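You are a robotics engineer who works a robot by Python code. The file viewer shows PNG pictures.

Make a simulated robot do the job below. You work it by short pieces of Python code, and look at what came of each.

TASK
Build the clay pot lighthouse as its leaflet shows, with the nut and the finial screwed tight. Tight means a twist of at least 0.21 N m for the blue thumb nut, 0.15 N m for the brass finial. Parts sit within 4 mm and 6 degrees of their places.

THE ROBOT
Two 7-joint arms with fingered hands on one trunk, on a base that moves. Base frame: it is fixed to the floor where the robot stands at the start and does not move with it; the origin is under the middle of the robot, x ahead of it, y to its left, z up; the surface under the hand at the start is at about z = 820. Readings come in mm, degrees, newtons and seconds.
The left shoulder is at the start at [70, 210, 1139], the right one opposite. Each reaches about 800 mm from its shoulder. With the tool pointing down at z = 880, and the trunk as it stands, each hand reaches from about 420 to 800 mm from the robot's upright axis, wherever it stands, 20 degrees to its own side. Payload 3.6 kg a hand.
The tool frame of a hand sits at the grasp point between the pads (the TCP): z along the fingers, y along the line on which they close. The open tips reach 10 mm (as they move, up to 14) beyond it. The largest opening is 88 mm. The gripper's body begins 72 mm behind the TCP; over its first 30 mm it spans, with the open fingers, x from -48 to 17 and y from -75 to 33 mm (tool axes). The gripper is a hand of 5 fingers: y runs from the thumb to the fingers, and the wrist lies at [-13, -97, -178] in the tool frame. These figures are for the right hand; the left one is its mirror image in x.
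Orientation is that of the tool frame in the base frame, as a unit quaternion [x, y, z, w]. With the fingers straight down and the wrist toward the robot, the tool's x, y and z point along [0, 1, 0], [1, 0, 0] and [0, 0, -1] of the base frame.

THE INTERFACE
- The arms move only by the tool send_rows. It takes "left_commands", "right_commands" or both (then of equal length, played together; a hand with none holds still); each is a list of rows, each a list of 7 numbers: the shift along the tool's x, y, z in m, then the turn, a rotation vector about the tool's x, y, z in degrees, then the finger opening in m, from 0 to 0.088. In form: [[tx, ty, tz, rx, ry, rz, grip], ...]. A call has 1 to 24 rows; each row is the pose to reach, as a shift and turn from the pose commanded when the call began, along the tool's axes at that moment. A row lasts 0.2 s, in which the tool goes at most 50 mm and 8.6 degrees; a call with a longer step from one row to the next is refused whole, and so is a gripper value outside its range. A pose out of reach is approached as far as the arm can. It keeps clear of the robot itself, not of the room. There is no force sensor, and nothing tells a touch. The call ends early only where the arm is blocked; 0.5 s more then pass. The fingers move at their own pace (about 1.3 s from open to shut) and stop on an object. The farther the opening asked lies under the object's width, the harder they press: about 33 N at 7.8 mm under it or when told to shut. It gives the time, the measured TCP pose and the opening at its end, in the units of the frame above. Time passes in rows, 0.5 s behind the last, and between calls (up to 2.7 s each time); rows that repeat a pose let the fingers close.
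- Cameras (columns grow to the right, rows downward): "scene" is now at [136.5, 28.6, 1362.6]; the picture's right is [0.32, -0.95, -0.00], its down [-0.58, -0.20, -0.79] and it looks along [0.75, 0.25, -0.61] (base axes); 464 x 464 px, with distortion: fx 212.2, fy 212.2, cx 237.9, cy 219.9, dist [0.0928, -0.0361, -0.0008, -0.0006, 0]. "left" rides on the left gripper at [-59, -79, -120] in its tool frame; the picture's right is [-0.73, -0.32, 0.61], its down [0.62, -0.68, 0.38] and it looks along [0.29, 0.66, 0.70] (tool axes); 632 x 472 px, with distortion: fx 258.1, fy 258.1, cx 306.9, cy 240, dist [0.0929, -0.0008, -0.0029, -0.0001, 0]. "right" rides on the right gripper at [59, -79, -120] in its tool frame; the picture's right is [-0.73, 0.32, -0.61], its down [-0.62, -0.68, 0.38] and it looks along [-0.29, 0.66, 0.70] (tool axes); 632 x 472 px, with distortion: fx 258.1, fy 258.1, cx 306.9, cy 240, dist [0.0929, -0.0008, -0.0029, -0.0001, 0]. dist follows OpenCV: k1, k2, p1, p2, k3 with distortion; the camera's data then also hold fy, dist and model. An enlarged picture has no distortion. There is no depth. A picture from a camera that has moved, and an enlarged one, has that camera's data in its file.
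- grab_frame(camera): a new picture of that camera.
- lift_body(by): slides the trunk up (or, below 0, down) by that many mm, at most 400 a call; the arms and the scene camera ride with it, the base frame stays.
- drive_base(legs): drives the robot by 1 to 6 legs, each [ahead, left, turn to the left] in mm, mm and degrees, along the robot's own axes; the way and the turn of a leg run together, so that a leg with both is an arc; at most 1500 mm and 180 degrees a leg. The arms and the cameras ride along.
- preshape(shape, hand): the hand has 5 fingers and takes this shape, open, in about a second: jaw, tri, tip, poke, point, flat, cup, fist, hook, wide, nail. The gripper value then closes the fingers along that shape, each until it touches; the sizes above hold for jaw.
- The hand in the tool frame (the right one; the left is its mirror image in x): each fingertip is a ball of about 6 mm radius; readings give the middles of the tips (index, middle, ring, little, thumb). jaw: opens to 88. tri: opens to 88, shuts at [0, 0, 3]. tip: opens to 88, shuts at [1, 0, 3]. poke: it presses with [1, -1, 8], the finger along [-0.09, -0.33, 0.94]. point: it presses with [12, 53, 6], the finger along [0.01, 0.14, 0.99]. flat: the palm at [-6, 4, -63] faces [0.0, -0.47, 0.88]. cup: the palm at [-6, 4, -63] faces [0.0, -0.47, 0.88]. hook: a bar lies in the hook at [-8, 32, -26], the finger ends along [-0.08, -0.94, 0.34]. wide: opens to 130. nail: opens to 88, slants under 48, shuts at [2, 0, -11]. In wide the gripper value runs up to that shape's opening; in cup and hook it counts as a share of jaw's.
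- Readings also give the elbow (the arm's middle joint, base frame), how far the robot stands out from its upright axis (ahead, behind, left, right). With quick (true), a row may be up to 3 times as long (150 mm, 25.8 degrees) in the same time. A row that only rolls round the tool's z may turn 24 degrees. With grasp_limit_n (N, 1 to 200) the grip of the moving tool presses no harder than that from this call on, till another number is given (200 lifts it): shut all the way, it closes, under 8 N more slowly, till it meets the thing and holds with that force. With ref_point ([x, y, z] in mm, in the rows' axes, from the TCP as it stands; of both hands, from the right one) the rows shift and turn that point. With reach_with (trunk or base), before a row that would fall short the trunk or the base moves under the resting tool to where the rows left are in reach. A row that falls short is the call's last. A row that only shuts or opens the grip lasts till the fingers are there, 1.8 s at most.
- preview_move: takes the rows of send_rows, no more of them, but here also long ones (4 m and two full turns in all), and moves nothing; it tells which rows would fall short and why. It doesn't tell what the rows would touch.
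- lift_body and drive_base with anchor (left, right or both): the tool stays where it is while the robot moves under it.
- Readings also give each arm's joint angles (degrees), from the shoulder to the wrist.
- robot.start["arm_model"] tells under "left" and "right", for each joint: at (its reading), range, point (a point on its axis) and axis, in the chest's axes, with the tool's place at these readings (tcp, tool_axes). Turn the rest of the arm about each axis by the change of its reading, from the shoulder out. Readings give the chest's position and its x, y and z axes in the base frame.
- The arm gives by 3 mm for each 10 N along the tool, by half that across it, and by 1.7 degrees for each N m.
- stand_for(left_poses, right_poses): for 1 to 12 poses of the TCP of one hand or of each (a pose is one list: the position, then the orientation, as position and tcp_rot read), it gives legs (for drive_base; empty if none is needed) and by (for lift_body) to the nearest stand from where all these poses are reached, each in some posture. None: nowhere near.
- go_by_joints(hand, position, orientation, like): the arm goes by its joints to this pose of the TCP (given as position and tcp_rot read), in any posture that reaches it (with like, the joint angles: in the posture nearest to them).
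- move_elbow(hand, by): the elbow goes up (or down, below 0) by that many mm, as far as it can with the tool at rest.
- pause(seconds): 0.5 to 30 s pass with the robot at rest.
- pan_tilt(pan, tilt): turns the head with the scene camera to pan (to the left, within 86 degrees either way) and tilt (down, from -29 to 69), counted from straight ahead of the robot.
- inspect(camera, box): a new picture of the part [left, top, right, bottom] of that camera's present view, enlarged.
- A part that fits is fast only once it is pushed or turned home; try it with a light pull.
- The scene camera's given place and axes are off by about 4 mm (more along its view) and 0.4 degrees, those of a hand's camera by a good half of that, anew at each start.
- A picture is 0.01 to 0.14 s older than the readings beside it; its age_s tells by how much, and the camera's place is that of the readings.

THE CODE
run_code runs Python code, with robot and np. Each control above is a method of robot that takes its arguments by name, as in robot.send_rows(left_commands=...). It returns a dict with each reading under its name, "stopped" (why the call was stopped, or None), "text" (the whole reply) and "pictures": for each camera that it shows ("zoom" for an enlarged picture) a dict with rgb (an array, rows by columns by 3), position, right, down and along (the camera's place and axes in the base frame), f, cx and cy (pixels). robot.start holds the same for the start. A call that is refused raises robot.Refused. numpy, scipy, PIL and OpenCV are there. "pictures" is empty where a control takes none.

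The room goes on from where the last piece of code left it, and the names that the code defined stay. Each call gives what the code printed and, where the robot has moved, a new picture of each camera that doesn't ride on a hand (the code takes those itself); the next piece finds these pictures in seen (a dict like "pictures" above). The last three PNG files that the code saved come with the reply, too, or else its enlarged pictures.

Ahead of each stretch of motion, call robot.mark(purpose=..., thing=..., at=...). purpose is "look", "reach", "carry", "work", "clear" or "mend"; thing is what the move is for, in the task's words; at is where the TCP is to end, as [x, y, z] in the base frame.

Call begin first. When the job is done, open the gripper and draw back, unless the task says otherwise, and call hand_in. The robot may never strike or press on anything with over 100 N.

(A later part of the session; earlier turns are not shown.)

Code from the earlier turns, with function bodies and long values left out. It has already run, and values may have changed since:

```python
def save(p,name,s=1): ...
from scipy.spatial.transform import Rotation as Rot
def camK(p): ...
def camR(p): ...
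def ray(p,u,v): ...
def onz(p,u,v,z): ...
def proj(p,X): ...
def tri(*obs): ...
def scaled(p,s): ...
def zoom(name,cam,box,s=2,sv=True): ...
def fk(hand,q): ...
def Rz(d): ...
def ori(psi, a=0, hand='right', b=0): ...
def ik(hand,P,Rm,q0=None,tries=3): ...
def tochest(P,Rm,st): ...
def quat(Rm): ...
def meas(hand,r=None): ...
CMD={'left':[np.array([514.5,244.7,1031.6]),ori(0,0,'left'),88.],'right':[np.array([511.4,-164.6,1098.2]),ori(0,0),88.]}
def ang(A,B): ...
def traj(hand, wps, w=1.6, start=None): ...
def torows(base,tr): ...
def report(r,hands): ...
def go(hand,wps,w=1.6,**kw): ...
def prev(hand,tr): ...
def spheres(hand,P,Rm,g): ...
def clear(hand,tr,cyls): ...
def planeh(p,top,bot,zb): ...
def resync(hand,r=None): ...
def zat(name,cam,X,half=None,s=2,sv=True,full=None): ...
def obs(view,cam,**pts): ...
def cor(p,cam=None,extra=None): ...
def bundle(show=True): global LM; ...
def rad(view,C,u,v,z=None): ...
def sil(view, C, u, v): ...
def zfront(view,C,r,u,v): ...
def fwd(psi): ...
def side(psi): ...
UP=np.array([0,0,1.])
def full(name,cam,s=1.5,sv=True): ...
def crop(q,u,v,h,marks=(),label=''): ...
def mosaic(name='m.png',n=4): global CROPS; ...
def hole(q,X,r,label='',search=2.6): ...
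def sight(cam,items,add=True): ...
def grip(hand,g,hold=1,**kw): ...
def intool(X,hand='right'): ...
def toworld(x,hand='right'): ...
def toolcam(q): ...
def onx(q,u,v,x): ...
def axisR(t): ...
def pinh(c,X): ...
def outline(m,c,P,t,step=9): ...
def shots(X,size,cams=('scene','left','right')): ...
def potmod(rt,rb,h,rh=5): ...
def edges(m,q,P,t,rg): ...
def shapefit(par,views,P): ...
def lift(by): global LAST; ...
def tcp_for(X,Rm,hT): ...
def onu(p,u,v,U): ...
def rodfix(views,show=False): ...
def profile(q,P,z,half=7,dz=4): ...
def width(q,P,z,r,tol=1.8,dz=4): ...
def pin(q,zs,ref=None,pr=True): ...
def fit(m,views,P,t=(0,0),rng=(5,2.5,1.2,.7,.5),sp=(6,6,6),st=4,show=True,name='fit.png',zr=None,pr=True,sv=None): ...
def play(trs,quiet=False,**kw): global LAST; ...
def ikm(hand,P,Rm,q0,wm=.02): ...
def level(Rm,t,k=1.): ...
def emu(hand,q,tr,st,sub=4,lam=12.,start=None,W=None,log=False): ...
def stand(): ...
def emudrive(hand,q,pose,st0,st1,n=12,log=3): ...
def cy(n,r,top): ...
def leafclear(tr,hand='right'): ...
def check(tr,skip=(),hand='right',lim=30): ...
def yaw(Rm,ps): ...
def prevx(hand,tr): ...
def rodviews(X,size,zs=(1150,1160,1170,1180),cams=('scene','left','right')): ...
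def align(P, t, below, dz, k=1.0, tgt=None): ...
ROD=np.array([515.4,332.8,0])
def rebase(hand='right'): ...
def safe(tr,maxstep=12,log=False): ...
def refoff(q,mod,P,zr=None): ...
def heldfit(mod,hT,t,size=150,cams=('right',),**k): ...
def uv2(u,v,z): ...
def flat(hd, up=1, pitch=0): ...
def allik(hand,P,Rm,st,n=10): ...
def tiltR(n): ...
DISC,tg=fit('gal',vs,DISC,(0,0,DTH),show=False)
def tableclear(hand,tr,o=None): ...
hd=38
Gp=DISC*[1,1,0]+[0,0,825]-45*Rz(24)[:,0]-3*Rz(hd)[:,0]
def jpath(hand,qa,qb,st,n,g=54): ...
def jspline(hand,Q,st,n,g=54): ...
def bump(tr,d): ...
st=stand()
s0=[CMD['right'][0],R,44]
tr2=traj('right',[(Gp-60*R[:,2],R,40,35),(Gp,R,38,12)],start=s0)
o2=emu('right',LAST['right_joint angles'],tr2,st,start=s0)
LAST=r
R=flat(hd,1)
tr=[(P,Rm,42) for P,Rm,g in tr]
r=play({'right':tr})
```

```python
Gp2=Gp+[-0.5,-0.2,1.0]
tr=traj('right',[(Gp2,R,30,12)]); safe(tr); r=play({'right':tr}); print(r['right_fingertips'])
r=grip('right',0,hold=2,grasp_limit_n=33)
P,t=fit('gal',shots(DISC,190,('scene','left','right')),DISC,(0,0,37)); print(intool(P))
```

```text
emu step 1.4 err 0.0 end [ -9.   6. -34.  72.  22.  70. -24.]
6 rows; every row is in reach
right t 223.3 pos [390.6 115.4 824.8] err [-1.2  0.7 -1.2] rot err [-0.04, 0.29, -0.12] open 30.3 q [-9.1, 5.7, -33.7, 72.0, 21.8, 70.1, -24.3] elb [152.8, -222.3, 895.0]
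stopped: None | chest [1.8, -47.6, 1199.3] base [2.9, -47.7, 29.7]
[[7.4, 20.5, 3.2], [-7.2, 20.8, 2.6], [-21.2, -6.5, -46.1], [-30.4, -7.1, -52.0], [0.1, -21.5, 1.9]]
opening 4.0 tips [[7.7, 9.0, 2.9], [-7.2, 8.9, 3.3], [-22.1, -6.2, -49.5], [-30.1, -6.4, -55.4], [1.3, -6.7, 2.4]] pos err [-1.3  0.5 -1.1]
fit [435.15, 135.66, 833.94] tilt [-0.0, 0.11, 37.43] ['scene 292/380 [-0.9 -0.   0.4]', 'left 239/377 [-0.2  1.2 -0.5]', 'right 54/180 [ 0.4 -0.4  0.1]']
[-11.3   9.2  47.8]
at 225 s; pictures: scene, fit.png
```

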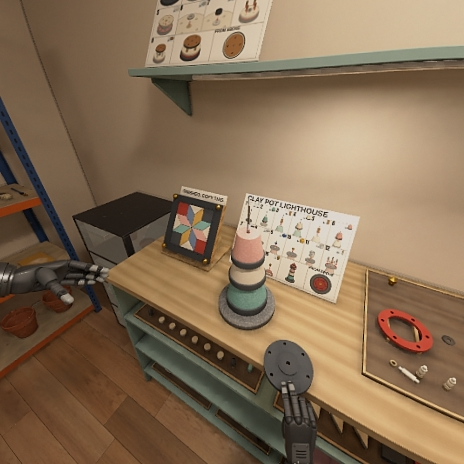

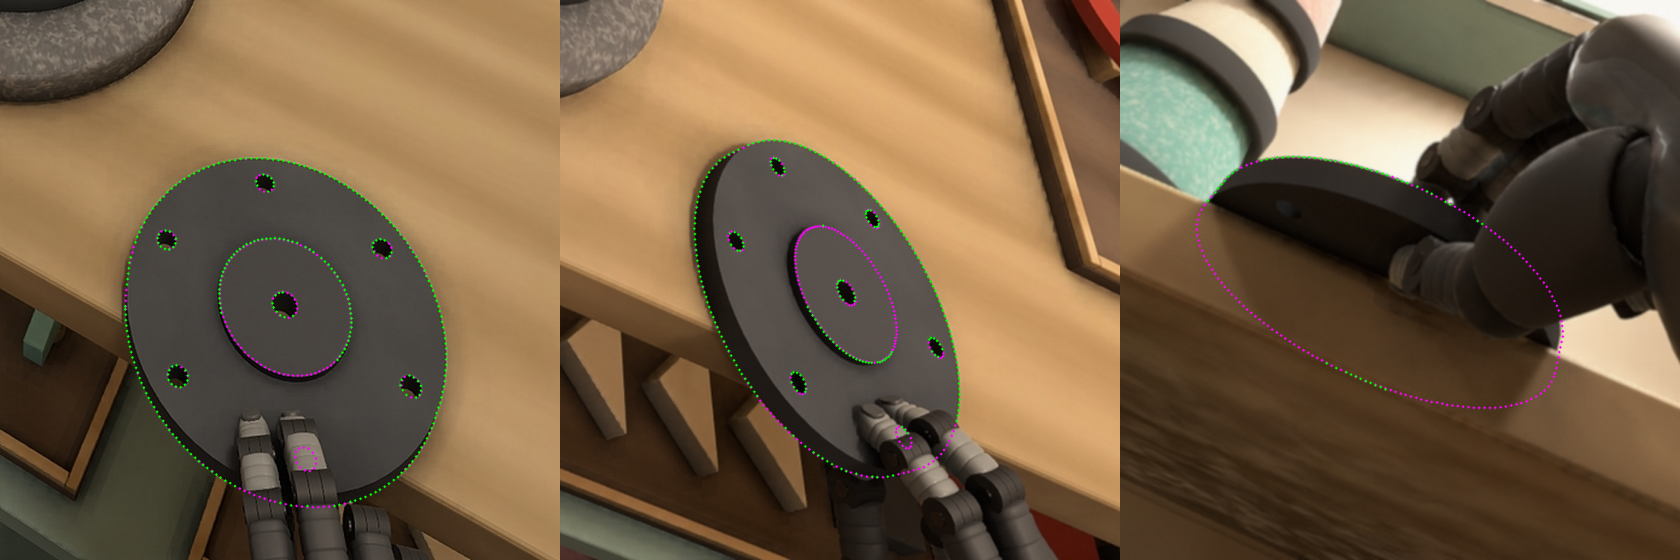

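```python
hT=intool(P)
robot.mark(purpose='carry',thing='gallery disc',at=[514,284,1115])
tr=traj('right',[(Gp2+[0,0,25],flat(hd,1,2),0,10),(Gp2+[15,-8,65],flat(hd,1,3),0,20)]); safe(tr); r=play({'right':tr}); print(r['right_fingertips'])
P,t=heldfit('gal',hT,(0,0,37),190,('scene','left','right'),st=6)
```

```text
emu step 4.0 err 0.0 end [-12.  10. -32.  88.  23.  61. -27.]
7 rows; every row is in reach
right t 227.0 pos [406.3 107.8 889.3] err [-0.5  1.1 -1.7] rot err [-0.09, 0.24, -0.0] open 3.4 q [-12.1, 9.3, -31.4, 88.3, 22.7, 61.0, -26.5] elb [148.9, -248.9, 896.5]
stopped: None | chest [1.9, -47.6, 1199.3] base [2.9, -47.7, 29.7]
[[6.5, 11.1, 2.8], [-7.3, 6.4, 3.1], [-20.7, -4.4, -54.6], [-31.0, -5.5, -59.3], [1.4, -6.6, 2.3]]
fit [451.4, 127.09, 900.08] tilt [4.94, 2.38, 35.52] ['scene 78/390 [-0.9 -0.9 -1. ]', 'left 48/349 [0.5 0.4 0.8]', 'right 25/186 [0.2 0.2 0.1]']
in tool [-12.5   8.5  47.9]
at 227 s; pictures: scene, fit.png
```

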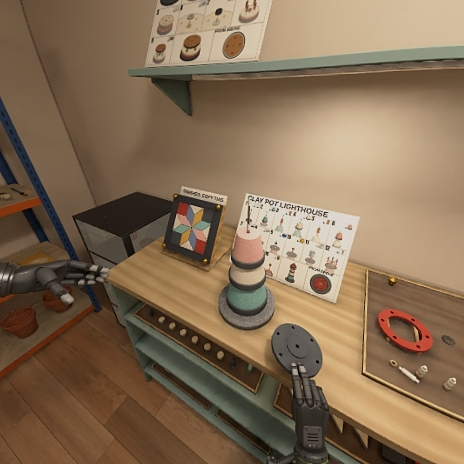

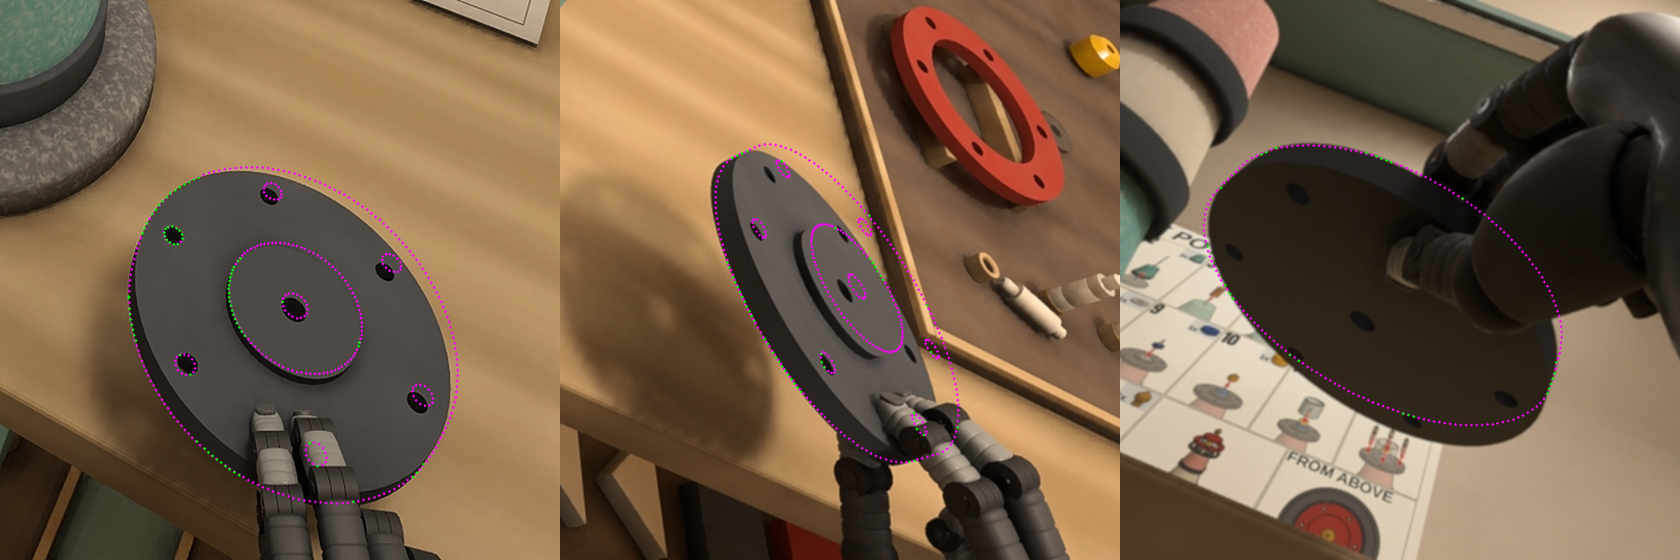

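```python
vs=shots(toworld(hT),190,('scene','left','right'))
P,t=fit('gal',vs,toworld(hT)+[1,-2,-5],(13,12,37),rng=(8,5,2.5,1.2,.7,.5),st=8); print(intool(P))
print('roll/droop',Rz(-38)@[t[0],t[1],0])
```

```text
fit [452.22, 126.85, 896.72] tilt [9.8, 4.58, 36.26] ['scene 320/387 [-1.5 -0.5 -0.8]', 'left 202/342 [-0.   0.2 -1.6]', 'right 104/189 [0.6 0.1 1. ]']
[-13.2   5.1  48.2]
roll/droop [10.5 -2.4  0. ]
at 227 s; pictures: fit.png
```

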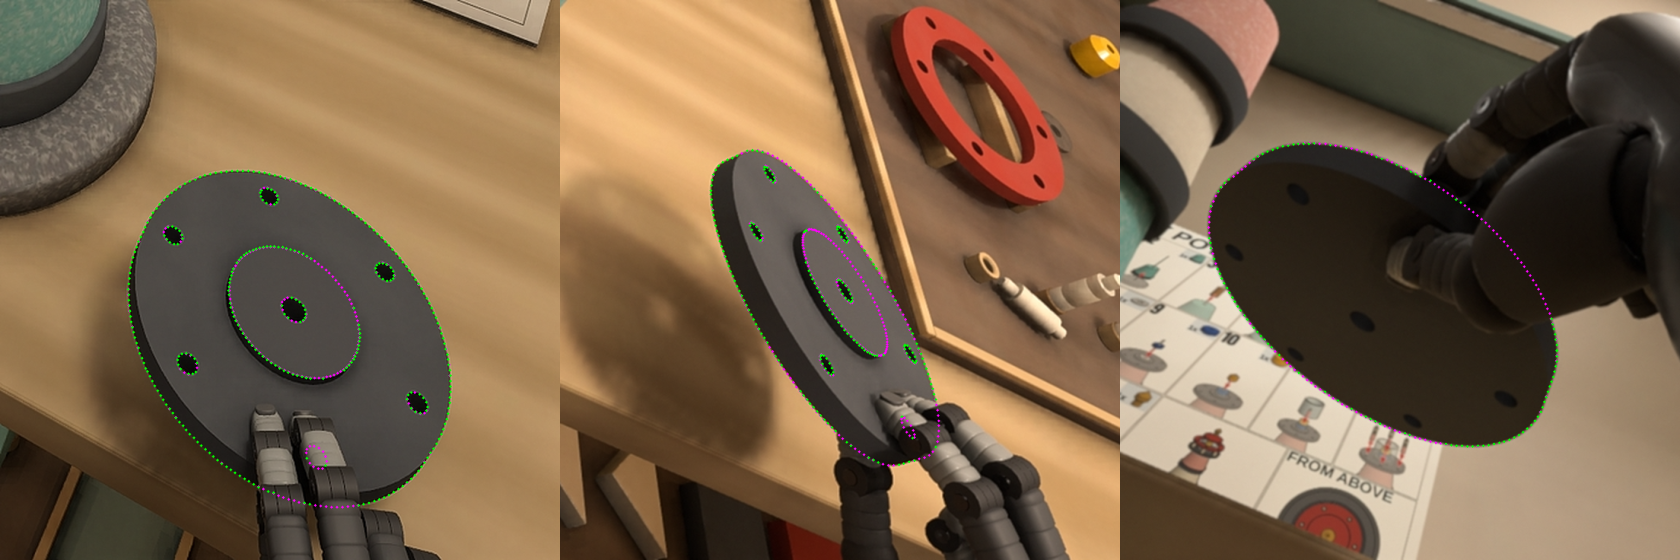

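```python
hT=intool(P); lift(70); print(LAST['right_fingertips'])
vs=shots(toworld(hT),190,('scene','left','right'))
P,t=fit('gal',vs,toworld(hT),t,rng=(5,2.5,1.2,.7,.5),st=8); print(intool(P))
print('roll/droop',Rz(-38)@[t[0],t[1],0])
```

```text
dz [('left', array([ 0.5,  0. , 68.8])), ('right', array([-0.7,  0.5, 68.8]))]
right t 228.5 pos [405.6 108.3 958.1] err [-1.2  1.6 -2.9] rot err [-0.16, 0.28, -0.19] open 3.4 q [-11.7, 10.0, -32.5, 88.4, 24.0, 61.4, -27.5] elb [156.0, -250.8, 966.2]
stopped: None | chest [3.1, -47.1, 1269.5] base [2.9, -47.7, 29.7]
[[6.5, 11.1, 2.8], [-7.6, 7.5, 3.1], [-20.7, -4.4, -54.6], [-31.0, -5.5, -59.3], [0.4, -6.5, 1.9]]
fit [452.9, 128.17, 965.48] tilt [8.29, 4.17, 36.13] ['scene 312/391 [-2.3 -1.7  0.1]', 'left 214/343 [ 0.3 -0.9 -2.3]', 'right 117/185 [0.8 1.  0.9]']
[-13.3   5.1  49.8]
roll/droop [ 9.1 -1.8  0. ]
at 228 s; pictures: scene, fit.png
```

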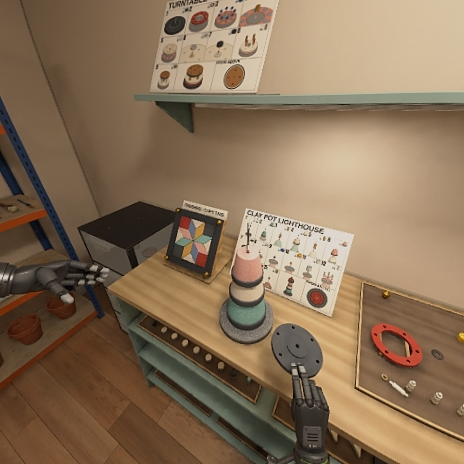

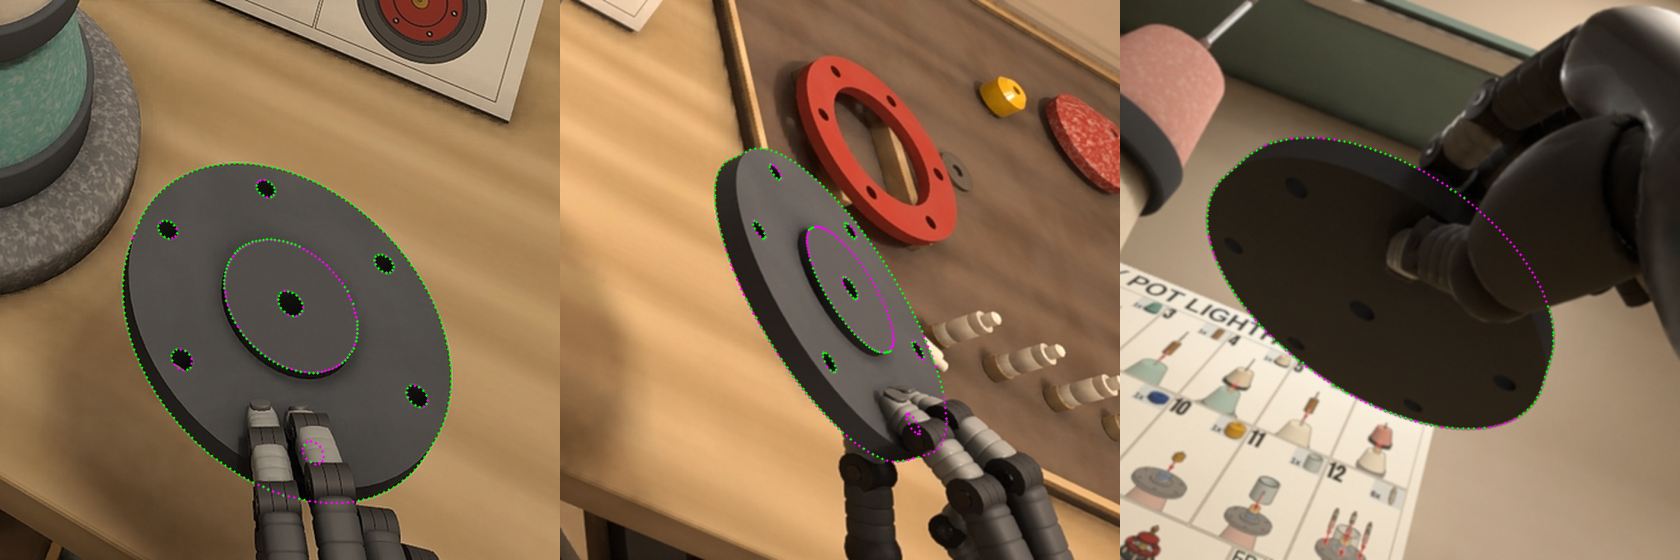

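```python
hT=np.array([-13.2,5.1,49.3]); Rc=CMD['right'][1]
Q=Rot.from_rotvec([-t[0],-t[1],0],degrees=True).as_matrix(); R1=Q@Rc; R2=Rz(65)@R1
H=np.array([ROD[0],ROD[1],1238.])
wp=[(tcp_for([475,150,1060],Rz(15)@R1,hT),Rz(15)@R1,0,30,5),(tcp_for([505,215,1225],Rz(45)@R1,hT),Rz(45)@R1,0,30,5),(tcp_for([512,280,1245],Rz(60)@R1,hT),Rz(60)@R1,0,25,5),(tcp_for(H,R2,hT)+[0,0,2],R2,0,16,5)]
tr=traj('right',wp); safe(tr); check(tr,skip=('disc',))
print([(np.round(np.hypot(*(Pp+Rm@hT-H)[:2])),np.round((Pp+Rm@hT)[2])) for Pp,Rm,g in tr])
tr2=traj('right',[(tcp_for([ROD[0],ROD[1],1124],R2,hT),R2,0,20)],start=tr[-1]); check(tr2,skip=('disc',)); emu('right',LAST['right_joint angles'],tr+tr2,stand(),log=50)
r=play({'right':tr}); print(r['right_fingertips'])
vs=rodviews(toworld(hT),190,cams=('scene','left','right'))
P,t=fit('gal',vs,toworld(hT),(0,0,41),rng=(5,2.5,1.2,.7,.5),st=8); print(intool(P),P-H)
```

```text
emu step 8.1 err 0.0 end [ 63.  21. -66.  64.  21.  55.  45.]
18 rows; every row is in reach
near: {} leaflet/wall (145, 315) floor -16
[(np.float64(213.0), np.float64(977.0)), (np.float64(206.0), np.float64(999.0)), (np.float64(198.0), np.float64(1024.0)), (np.float64(190.0), np.float64(1049.0)), (np.float64(180.0), np.float64(1075.0)), (np.float64(169.0), np.float64(1101.0)), (np.float64(157.0), np.float64(1128.0)), (np.float64(146.0), np.float64(1155.0)), (np.float64(135.0), np.float64(1181.0)), (np.float64(125.0), np.float64(1207.0)), (np.float64(110.0), np.float64(1226.0)), (np.float64(89.0), np.float64(1234.0)), (np.float64(68.0), np.float64(1240.0)), (np.float64(50.0), np.float64(1244.0)), (np.float64(34.0), np.float64(1243.0)), (np.float64(18.0), np.float64(1242.0)), (np.float64(5.0), np.float64(1240.0)), (np.float64(0.0), np.float64(1240.0))]
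near: {'tower3': 6} leaflet/wall (119, 315) floor 139
   [-12.  11. -33.  91.  24.  59. -27.] err 0 step 2 [ 157. -254.  967.]
   [ 57.  13. -69.  42.  18.  72.  41.] err 0 step 2 [ 412. -103. 1111.]
right t 232.8 pos [ 515.7  284.1 1229. ] err [ 0.9  1.9 -2.9] rot err [-0.03, -0.03, 0.29] open 0.0 q [62.7, 21.6, -65.5, 64.4, 19.4, 54.7, 46.2] elb [442.7, -140.5, 1142.5]
stopped: None | chest [4.1, -47.5, 1269.4] base [2.9, -47.7, 29.7]
[[3.8, -9.6, -5.7], [-5.3, 6.6, 2.4], [-20.7, -4.4, -54.6], [-31.0, -5.5, -59.3], [-17.1, 11.1, -8.2]]
pin scene -0.0 n 4 spread 0.12
pin left 1.22 n 4 spread 0.03
pin right -0.75 n 1 spread 0.0
fit [520.48, 334.86, 1234.85] tilt [-0.1, 2.36, 38.74] ['scene 19/403 [0.3 0.1 0.3]', 'left 10/195 [-0.1 -0.  -0.5]', 'right 3/186 [-0.  -0.   0.1]']
[-17.2   2.2  48.3] [ 5.1  2.1 -3.1]
at 233 s; pictures: scene, fit.png
```

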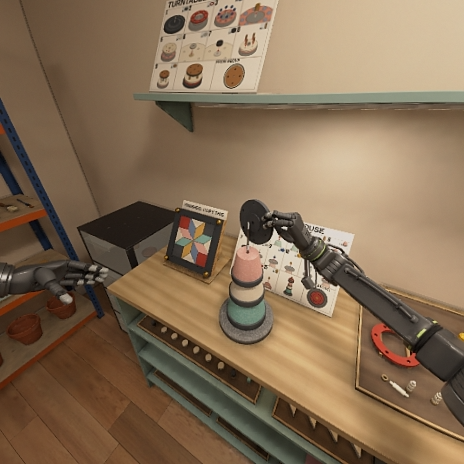

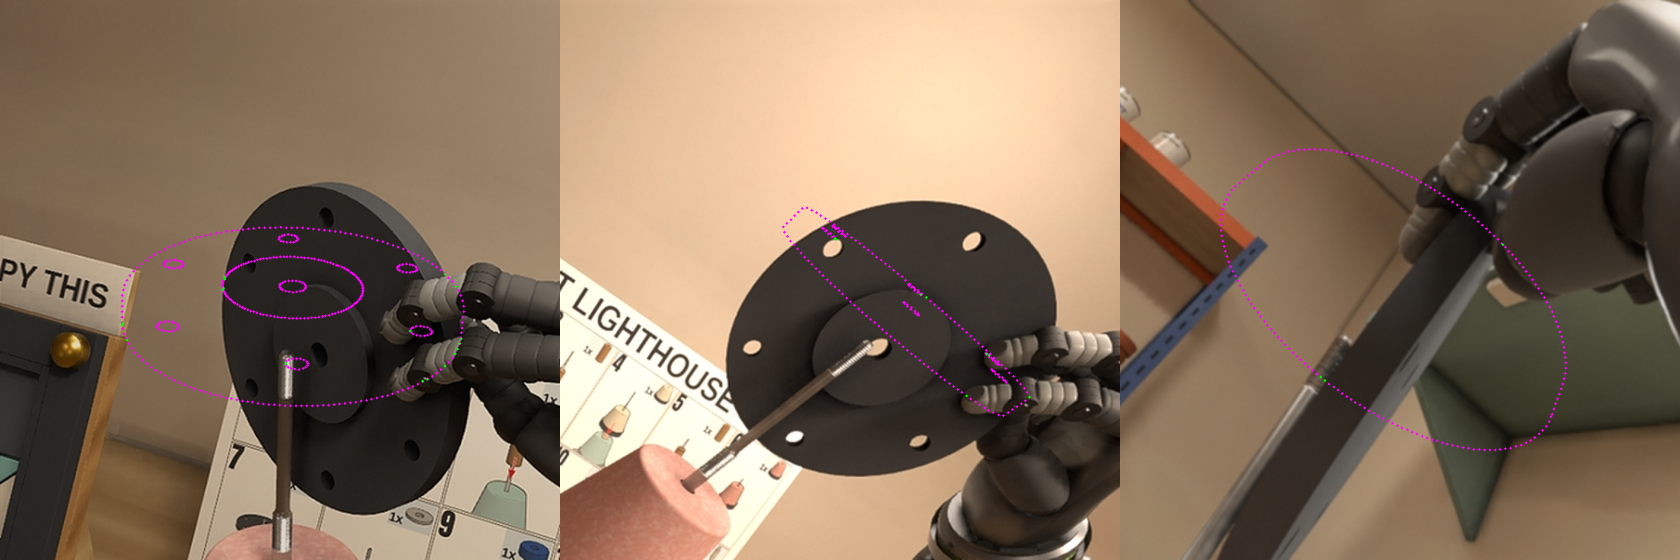

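```python
def axisR(t): return Rot.from_rotvec([t[0],t[1],0],degrees=True).as_matrix()@Rz(t[2] if len(t)>2 else 0)
def p0(u,v): return u*928/560,v*928/560
def p1(u,v): return (u-560)*944/560+160,v*944/560
prs=[((319,354),(877,346)),((326,217),(972,241)),((249,263),(832,247)),((251,388),(752,347)),((327,480),(794,438)),((412,450),(920,442))]
X=[]
for a,b in prs:
    x,e=tri((cor(vs[0]),*p0(*a)),(cor(vs[1]),*p1(*b))); X.append(x); print(x.round(1),e)
X=np.array(X); c=X[1:].mean(0); n=np.linalg.svd(X[1:]-c)[2][2]; n*=np.sign(n@(vs[0]['position']-c)); print(n)
ax=np.cross(UP,n); tt=np.degrees(np.arccos(n[2]))*ax/np.linalg.norm(ax); l=axisR(tt[:2]).T@(X[1]-X[0]); yw=np.degrees(np.arctan2(l[1],l[0]))
vs=rodviews(X[0],190,zs=(1150,1160,1170,1180),cams=('scene','left','right'))
P,t=fit('gal',vs,X[0],(tt[0],tt[1],yw),rng=(5,2.5,1.2,.7,.5),st=8); print(intool(P))
Rd=axisR(t); pm,Rm_=meas('right'); print('normal',Rd[:,2],'in tool',Rm_.T@Rd[:,2])
for tip in LAST['right_fingertips']:
    l=Rd.T@(Rm_@np.array(tip)+pm-P); print('tip in disc',l.round(1),'r',np.hypot(*l[:2]).round(1))
for z in (1110,1150,1180,1210):
    l=Rd.T@(np.array([ROD[0],ROD[1],z])-P); print('rod',z,l.round(1))
```

```text
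[ 525.2  325.  1208.1] [0.1, 0.1]
[ 536.   331.7 1257.4] [0.8, 0.8]
[ 540.4  370.4 1224.6] [0.5, 0.5]
[ 532.3  362.2 1174.9] [0.2, 0.2]
[ 520.5  315.6 1157.7] [0.3, 0.3]
[ 516.   276.7 1190.8] [0.2, 0.2]
[-1.   0.2  0.1]
pin scene 0.01 n 4 spread 0.15
pin left 1.22 n 4 spread 0.03
pin right -0.75 n 1 spread 0.0
fit [523.28, 323.43, 1208.48] tilt [-17.64, -81.56, -1.69] ['scene 265/409 [-0.3  0.1  0.9]', 'left 226/369 [ 1.7 -0.6 -1.1]', 'right 87/165 [-0.7  0.2  0.1]']
[-13.1 -23.6  36. ]
normal [-1.   0.2  0.1] in tool [0.9 0.2 0.4]
tip in disc [  1.9 -47.1  -0.1] r 47.1
tip in disc [ 21.1 -40.7  -0.5] r 45.9
tip in disc [  8.3 -82.9 -41.3] r 83.3
tip in disc [ 10.1 -82.9 -52.5] r 83.5
tip in disc [ 27.8 -46.9 -14.2] r 54.5
rod 1110 [-95.9  25.4  -1.6]
rod 1150 [-56.8  18.2   2.9]
rod 1180 [-27.5  12.7   6.4]
rod 1210 [1.8 7.3 9.8]
at 233 s; pictures: fit.png
```

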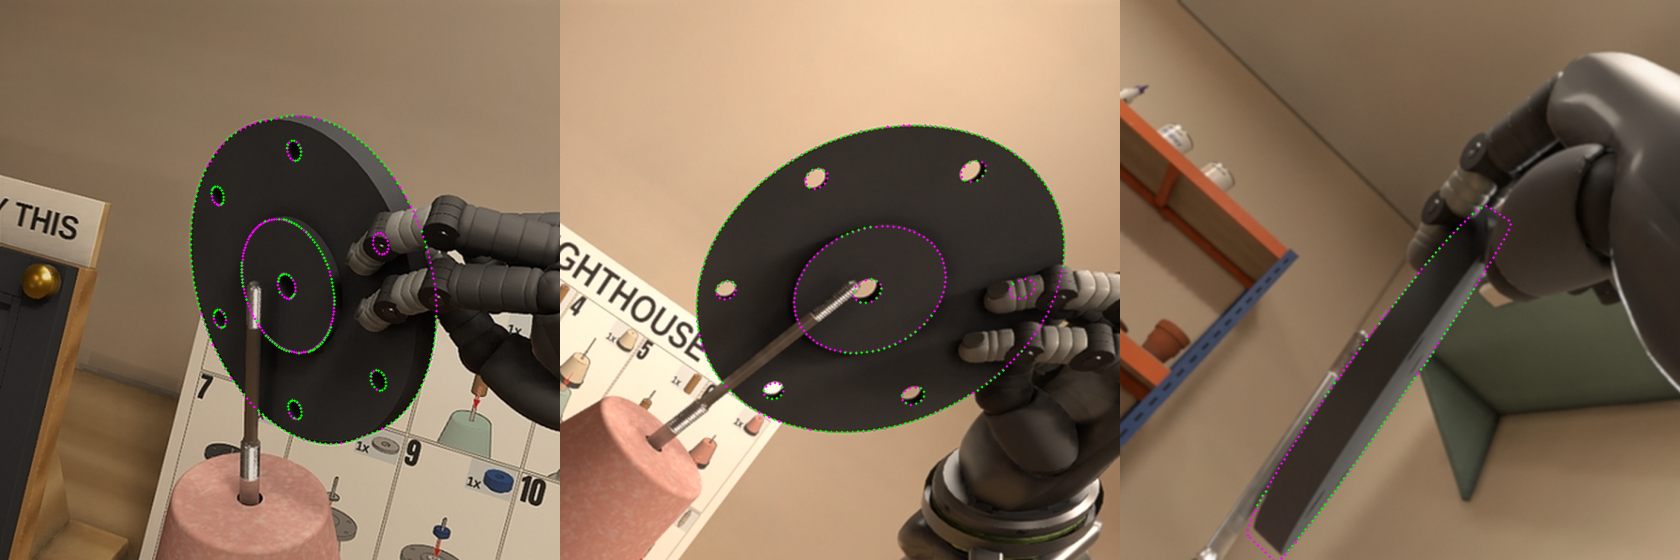

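```python
hT=intool(P); Rc=CMD['right'][1]; dT=Rm_.T@Rd   # disc axes in tool
Rend=Rz(-17.3)@Rot.from_rotvec([-t[0],-t[1],0],degrees=True).as_matrix()@Rc
rv=Rot.from_matrix(Rend@Rc.T).as_rotvec(); Rs=lambda s:Rot.from_rotvec(rv*s).as_matrix()@Rc
off=CMD['right'][0]-pm
def rodgap(tr):
    out=[]
    Z=np.c_[np.full(50,ROD[0]),np.full(50,ROD[1]),np.linspace(1110,1210,50)]
    for Pp,Rm,g in tr:
        L=(Z-(Pp-off+Rm@hT))@(Rm@dT); r=np.hypot(L[:,0],L[:,1])
        d1=np.hypot(np.maximum(r-62,0),np.maximum(0,np.maximum(L[:,2]+4,-14-L[:,2]))); d2=np.hypot(np.maximum(r-25.5,0),np.maximum(0,np.maximum(L[:,2],-14-L[:,2])))
        out.append(round(min(d1.min(),d2.min())-3))
    return out
wp=[(tcp_for(X_,Rs(s),hT)+off,Rs(s),0,v,6.5) for X_,s,v in (([540,319,1228],.03,14),([550,318,1256],.35,18),([538,324,1258],.7,18),([ROD[0],ROD[1],1238],1,12))]
tr=traj('right',wp); print(rodgap(tr)); safe(tr,log=4); check(tr,skip=('disc',)); print(Rend.round(2))
tr2=traj('right',[(tcp_for([ROD[0],ROD[1],1124],Rend,hT),Rend,0,20)],start=tr[-1]); check(tr2,skip=('disc',)); o=emu('right',LAST['right_joint angles'],tr+tr2,stand(),log=50)
```

```text
[6, 13, 16, 13, 9, 5, 1, -3, -3, 2, 10, 15, 18, 18, 16, 13, 11]
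   [ 63.  22. -65.  64.  20.  55.  47.] err 0 step 0 [ 443. -141. 1147.]
   [ 58.  20. -58.  68.  29.  48.  46.] err 0 step 4 [ 433. -141. 1127.]
   [ 45.  12. -43.  78.  43.  36.  34.] err 0 step 4 [ 387. -122. 1069.]
   [ 30.  -7. -27.  87.  55.  27.  15.] err 0 step 6 [ 291.  -67. 1020.]
   [ 21. -23. -23.  90.  66.  29.  -1.] err 0 step 4 [ 210.  -24. 1019.]
   [ 21. -23. -23.  90.  66.  29.  -1.] err 0 step 4 [ 210.  -24. 1019.]
emu step 5.9 err 0.0 end [ 21. -23. -23.  90.  66.  29.  -1.]
17 rows; every row is in reach
near: {} leaflet/wall (140, 309) floor 243
[[-0.4  0.8  0.4]
 [-0.2 -0.6  0.8]
 [ 0.9  0.2  0.4]]
near: {'tower3': 2} leaflet/wall (203, 379) floor 134
   [ 63.  22. -65.  64.  20.  55.  47.] err 0 step 0 [ 443. -141. 1147.]
   [ 21. -12. -33.  74.  58.  46.  23.] err 0 step 1 [ 238.  -63. 1002.]
at 233 s; pictures: scene
```

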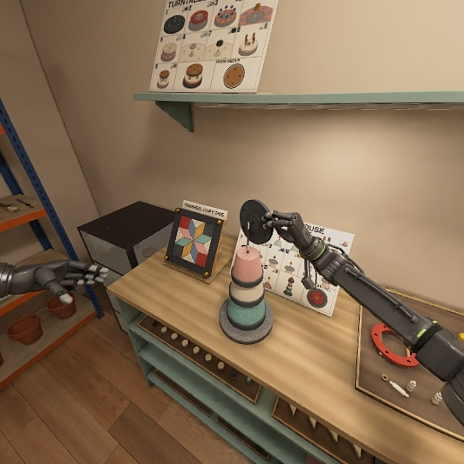

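```python
for yw in (42.7,12):
    Rend=Rz(yw)@Rot.from_rotvec([-t[0],-t[1],0],degrees=True).as_matrix()@Rc
    rv=Rot.from_matrix(Rend@Rc.T).as_rotvec(); Rs=lambda s:Rot.from_rotvec(rv*s).as_matrix()@Rc
    wp=[(tcp_for(X_,Rs(s),hT)+off,Rs(s),0,v,7) for X_,s,v in (([542,319,1235],.03,16),([552,320,1274],.3,20),([540,326,1272],.65,20),([ROD[0],ROD[1],1240],1,14))]
    tr=traj('right',wp); print(rodgap(tr)); o=emu('right',LAST['right_joint angles'],tr,stand(),log=4); check(tr,skip=('disc',)); print(Rend.round(2))
    tr2=traj('right',[(tcp_for([ROD[0],ROD[1],1124],Rend,hT),Rend,0,20)],start=tr[-1]); check(tr2,skip=('disc',)); o=emu('right',LAST['right_joint angles'],tr+tr2,stand(),log=50)
```

```text
[6, 13, 18, 16, 12, 9, 8, 5, 6, 14, 21, 25, 26, 23, 20, 15, 13]
   [ 63.  22. -66.  64.  20.  55.  47.] err 0 step 1 [ 443. -141. 1148.]
   [ 69.  21. -66.  59.  25.  53.  63.] err 0 step 6 [ 451. -133. 1173.]
   [ 70.  20. -68.  60.  34.  46.  83.] err 0 step 4 [ 451. -128. 1177.]
   [ 67.  21. -69.  64.  44.  37.  98.] err 0 step 3 [ 447. -131. 1164.]
   [ 64.  21. -71.  68.  51.  31. 109.] err 0 step 1 [ 442. -135. 1149.]
   [ 64.  21. -71.  68.  51.  31. 109.] err 0 step 1 [ 442. -135. 1149.]
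near: {} leaflet/wall (131, 279) floor 253
[[-0.   0.9 -0.5]
 [-0.5  0.4  0.8]
 [ 0.9  0.2  0.4]]
near: {'tower3': 2} leaflet/wall (116, 299) floor 134
   [ 63.  22. -66.  64.  20.  55.  47.] err 0 step 1 [ 443. -141. 1148.]
   [ 58.  12. -77.  47.  45.  49. 114.] err 0 step 2 [ 413.  -99. 1114.]
[6, 13, 18, 16, 12, 8, 8, 5, 10, 19, 25, 26, 24, 20, 15, 13]
   [ 63.  22. -65.  64.  20.  55.  47.] err 0 step 1 [ 443. -141. 1148.]
   [ 64.  21. -62.  65.  28.  49.  55.] err 0 step 4 [ 445. -138. 1153.]
   [ 55.  18. -52.  74.  43.  34.  56.] err 0 step 4 [ 425. -136. 1115.]
   [ 39.   7. -34.  85.  58.  16.  44.] err 0 step 5 [ 360. -111. 1047.]
   [ 27. -10. -19.  91.  61.   0.  33.] err 0 step 3 [ 277.  -64. 1015.]
near: {} leaflet/wall (136, 303) floor 253
[[-0.3  1.  -0. ]
 [-0.4 -0.1  0.9]
 [ 0.9  0.2  0.4]]
near: {'tower3': 2} leaflet/wall (156, 336) floor 134
   [ 63.  22. -65.  64.  20.  55.  47.] err 0 step 1 [ 443. -141. 1148.]
   [ 31.   6. -42.  74.  56.  30.  57.] err 0 step 1 [ 327. -122. 1018.]
at 233 s; pictures: none, as the robot has not moved
```

```python
Rend=Rz(42.7)@Rot.from_rotvec([-t[0],-t[1],0],degrees=True).as_matrix()@Rc
rv=Rot.from_matrix(Rend@Rc.T).as_rotvec(); Rs=lambda s:Rot.from_rotvec(rv*s).as_matrix()@Rc
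wp=[(tcp_for(X_,Rs(s),hT)+off,Rs(s),0,v,7) for X_,s,v in (([540,320,1240],.0,18),([546,321,1283],.2,20),([534,327,1276],.62,20),([ROD[0],ROD[1],1240],1,14))]
tr=traj('right',wp); print(rodgap(tr)); safe(tr)
robot.mark(purpose='mend',thing='gallery disc',at=tr[-1][0].tolist())
r=play({'right':tr}); print(r['right_fingertips'])
H=np.array([ROD[0],ROD[1],1240.])
vs=rodviews(toworld(hT),190,cams=('scene','left','right'))
P,t=fit('gal',vs,toworld(hT),(0,0,41),rng=(8,5,2.5,1.2,.7,.5),st=8); print(intool(P),P-H)
```

```text
[7, 14, 18, 15, 11, 12, 9, 8, 14, 21, 27, 29, 28, 25, 20, 15, 13]
emu step 6.0 err 0.0 end [ 64.  21. -71.  68.  51.  31. 109.]
17 rows; every row is in reach
right t 236.6 pos [ 551.9  307.4 1242.3] err [-0.6  0.7 -2.2] rot err [0.01, -0.12, -0.02] open 0.0 q [63.8, 20.9, -70.2, 68.7, 51.3, 30.7, 108.5] elb [443.1, -133.5, 1148.1]
stopped: None | chest [4.1, -47.4, 1269.4] base [2.9, -47.7, 29.7]
[[3.8, -9.6, -5.7], [-5.3, 6.6, 2.4], [-20.7, -4.4, -54.6], [-31.0, -5.5, -59.3], [-16.9, 11.5, -7.5]]
pin scene -0.03 n 4 spread 0.17
pin left -0.05 n 4 spread 0.05
pin right -0.85 n 1 spread 0.0
fit [516.67, 334.95, 1239.26] tilt [-0.96, -1.37, 38.99] ['scene 319/405 [-0.7 -0.2 -0. ]', 'left 171/286 [ 0.9 -0.3 -1. ]', 'right 118/163 [-0.1  0.2  0.5]']
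[-15.9 -20.1  36.7] [ 1.3  2.1 -0.7]
at 237 s; pictures: scene, fit.png
```

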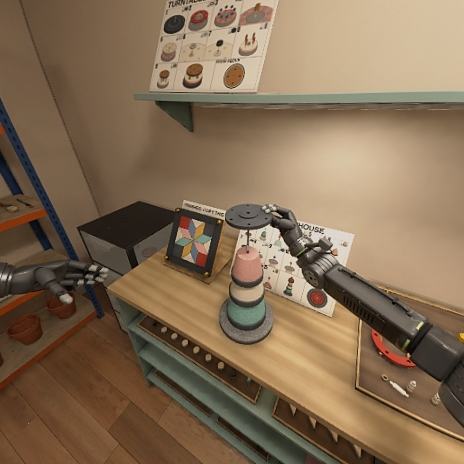

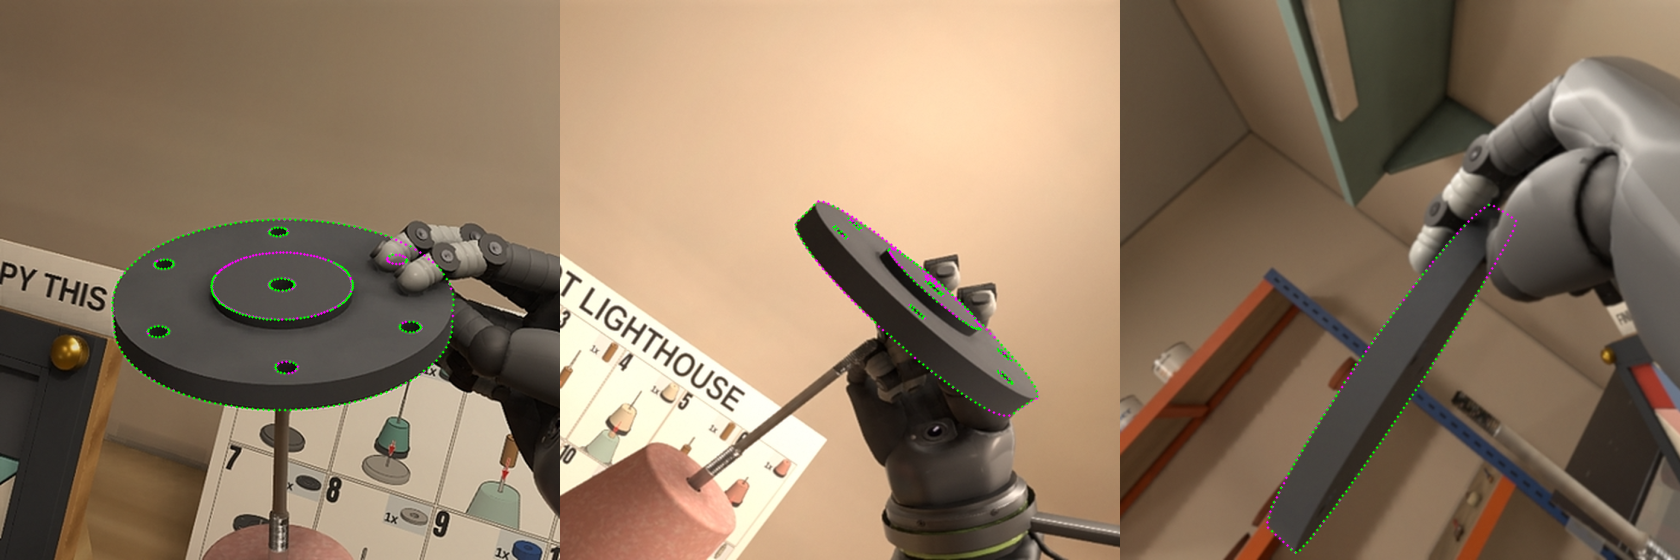

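```python
hT=intool(P)
robot.mark(purpose='carry',thing='gallery disc',at=[551,306,1127])
P1,R1=align(P,t,10,9)
tr=traj('right',[(P1,R1,0,6),(P1-14*UP,R1,0,6),(P1-30*UP,R1,0,10)]); safe(tr)
r=play({'right':tr}); print(r['right_fingertips'])
vs=rodviews(toworld(hT),190,zs=(1145,1152,1160),cams=('scene','left','right'))
P,t=fit('gal',vs,toworld(hT),(0,0,39),rng=(5,2.5,1.2,.7,.5),st=8); print(intool(P),P[:2]-ROD[:2])
```

```text
emu step 1.1 err 0.0 end [ 60.  19. -72.  65.  50.  36. 109.]
8 rows; every row is in reach
right t 238.7 pos [ 551.3  305.7 1203.5] err [ 0.   1.2 -0.7] rot err [-0.21, 0.07, 0.13] open 0.0 q [60.3, 19.4, -71.3, 65.0, 50.0, 35.7, 109.1] elb [434.6, -132.0, 1126.8]
stopped: None | chest [4.1, -47.4, 1269.4] base [2.9, -47.7, 29.7]
[[3.8, -9.6, -5.7], [-5.3, 6.6, 2.4], [-20.7, -4.4, -54.6], [-31.0, -5.5, -59.3], [-16.9, 11.5, -7.5]]
pin failed scene [[-1.05, 3.9], [0.37, 1.77], [-1.2, 3.7]]
pin left -0.16 n 2 spread 0.02
pin failed right [[1.25, 1.8], [0.02, 0.57], [-0.08, 0.57]]
fit [514.8, 332.69, 1200.85] tilt [-0.45, 0.37, 38.8] ['scene 303/399 [-1.  -0.4 -0.1]', 'left 205/306 [ 1.2  0.2 -1.6]', 'right 94/169 [-0.2  0.   0.8]']
[-16.5 -21.6  36.5] [-0.6 -0.1]
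at 239 s; pictures: scene, fit.png
```

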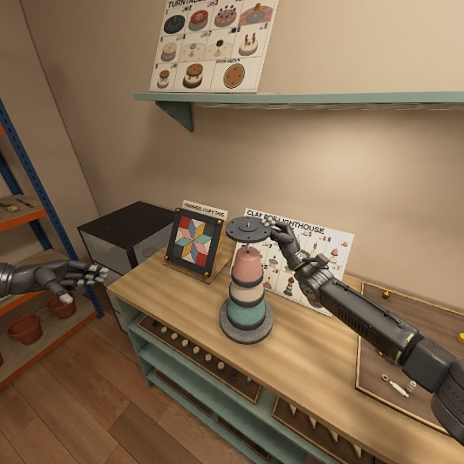

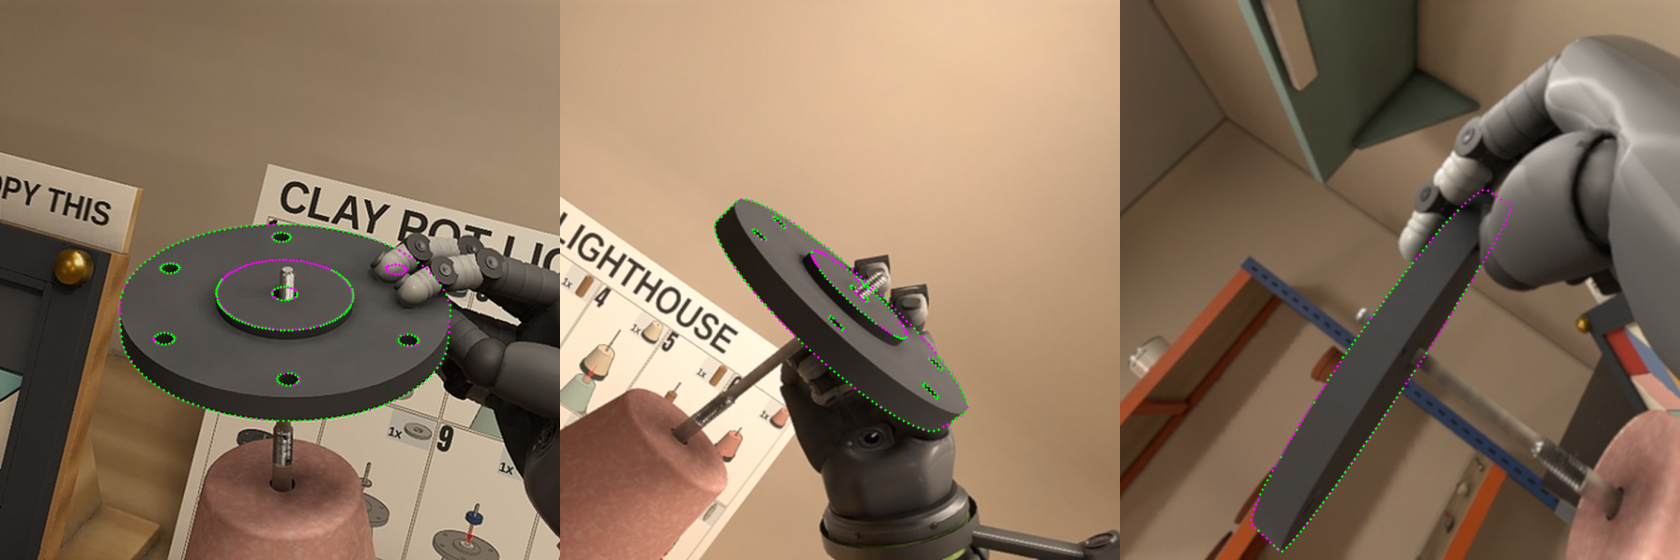

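```python
hT=intool(P); P1=CMD['right'][0]+[0.6,-0.5,0]; R1=CMD['right'][1]; z0=P[2]
tr=traj('right',[(P1+(1156-z0)*UP,R1,0,16),(P1+(1144-z0)*UP,R1,0,4),(P1+(1124-z0)*UP,R1,0,6)]); safe(tr)
r=play({'right':tr}); print(r['right_fingertips'])
vs=rodviews(toworld(hT),190,zs=(1160,1170,1180),cams=('scene','left','right'))
P,t=fit('gal',vs,toworld(hT),(0,0,39),rng=(5,2.5,1.2,.7,.5),st=8); print(intool(P),P[:2]-ROD[:2])
```

```text
emu step 2.6 err 0.0 end [ 57.  14. -76.  50.  46.  48. 113.]
11 rows; every row is in reach
right t 241.4 pos [ 552.9  305.  1125.5] err [ 1.   1.  -1.9] rot err [-0.1, 0.13, 0.03] open 0.0 q [56.6, 13.7, -75.3, 50.3, 45.3, 47.9, 113.4] elb [415.5, -110.7, 1108.4]
stopped: None | chest [3.9, -47.4, 1269.5] base [2.9, -47.7, 29.7]
[[3.8, -9.6, -5.7], [-5.3, 6.6, 2.4], [-20.7, -4.4, -54.6], [-31.0, -5.5, -59.3], [-16.9, 11.5, -7.5]]
pin scene -0.18 n 3 spread 0.03
pin left -0.05 n 3 spread 0.0
pin failed right [[0.22, 1.07], [0.25, 1.1], [0.25, 1.1]]
fit [516.2, 332.82, 1124.43] tilt [-0.15, 0.94, 38.05] ['scene 265/382 [-1.3 -0.5  0.1]', 'left 204/361 [ 0.4 -0.3 -1.2]', 'right 66/166 [0.3 0.3 0.5]']
[-15.6 -21.1  37.8] [0.8 0. ]
at 241 s; pictures: scene, fit.png
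```

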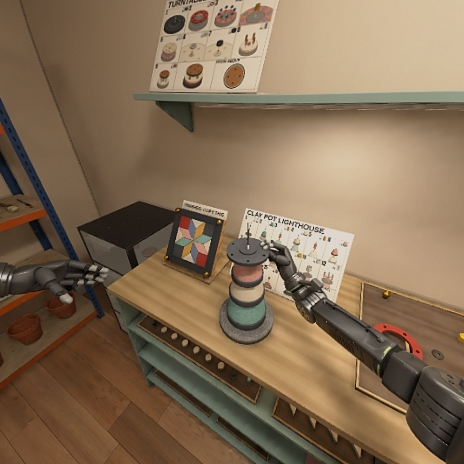

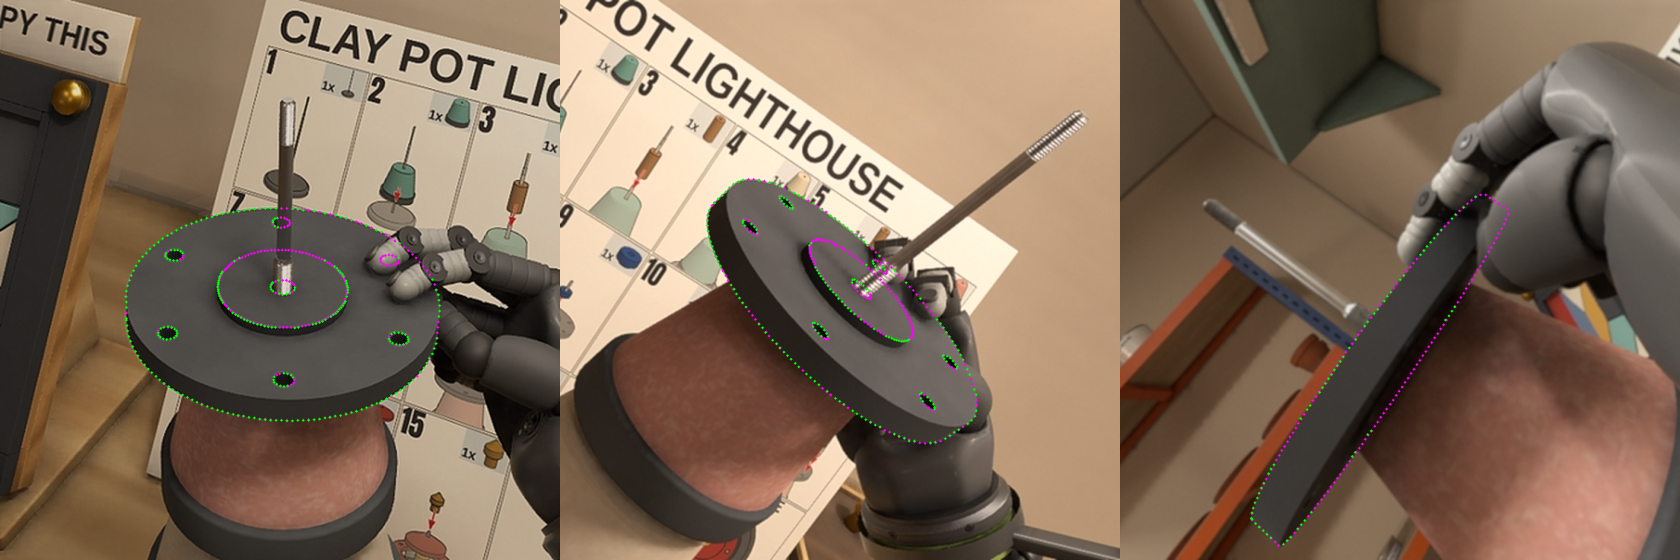

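```python
robot.mark(purpose='clear',thing='gallery disc',at=[600,230,1125])
r=grip('right',0,hold=3,grasp_limit_n=1)
vs=shots(toworld(hT),190)
P,t=fit('gal',vs,toworld(hT),(0,0,39),rng=(5,2.5,1.2,.7,.5),st=8)
def tipsin(P,t):
    pm,Rm_=meas('right'); Rd=axisR(t)
    for tip in LAST['right_fingertips']:
        w=Rm_@np.array(tip)+pm-P; l=Rd.T@w; print('tip r %.1f ang %.0f z %.1f'%(np.hypot(*l[:2]),np.degrees(np.arctan2(w[1],w[0])),l[2]))
tipsin(P,t)
```

```text
opening 0.0 tips [[7.0, 4.8, 1.7], [-4.9, 9.0, 5.0], [-20.9, -3.4, -52.8], [-31.7, -5.4, -57.5], [-15.4, 6.4, -5.1]] pos err [ 3.7  0.2 -2.7]
fit [515.94, 333.29, 1125.63] tilt [-3.03, 3.23, 36.54] ['scene 278/380 [-1.2 -0.6  0.6]', 'left 204/362 [ 0.9  0.5 -0.4]', 'right 1/169 [-0. -0.  0.]']
tip r 52.1 ang -34 z 7.8
tip r 49.1 ang -23 z 0.7
tip r 85.8 ang -44 z -43.2
tip r 85.5 ang -44 z -55.0
tip r 53.1 ang -25 z -13.5
at 242 s; pictures: scene, fit.png
```

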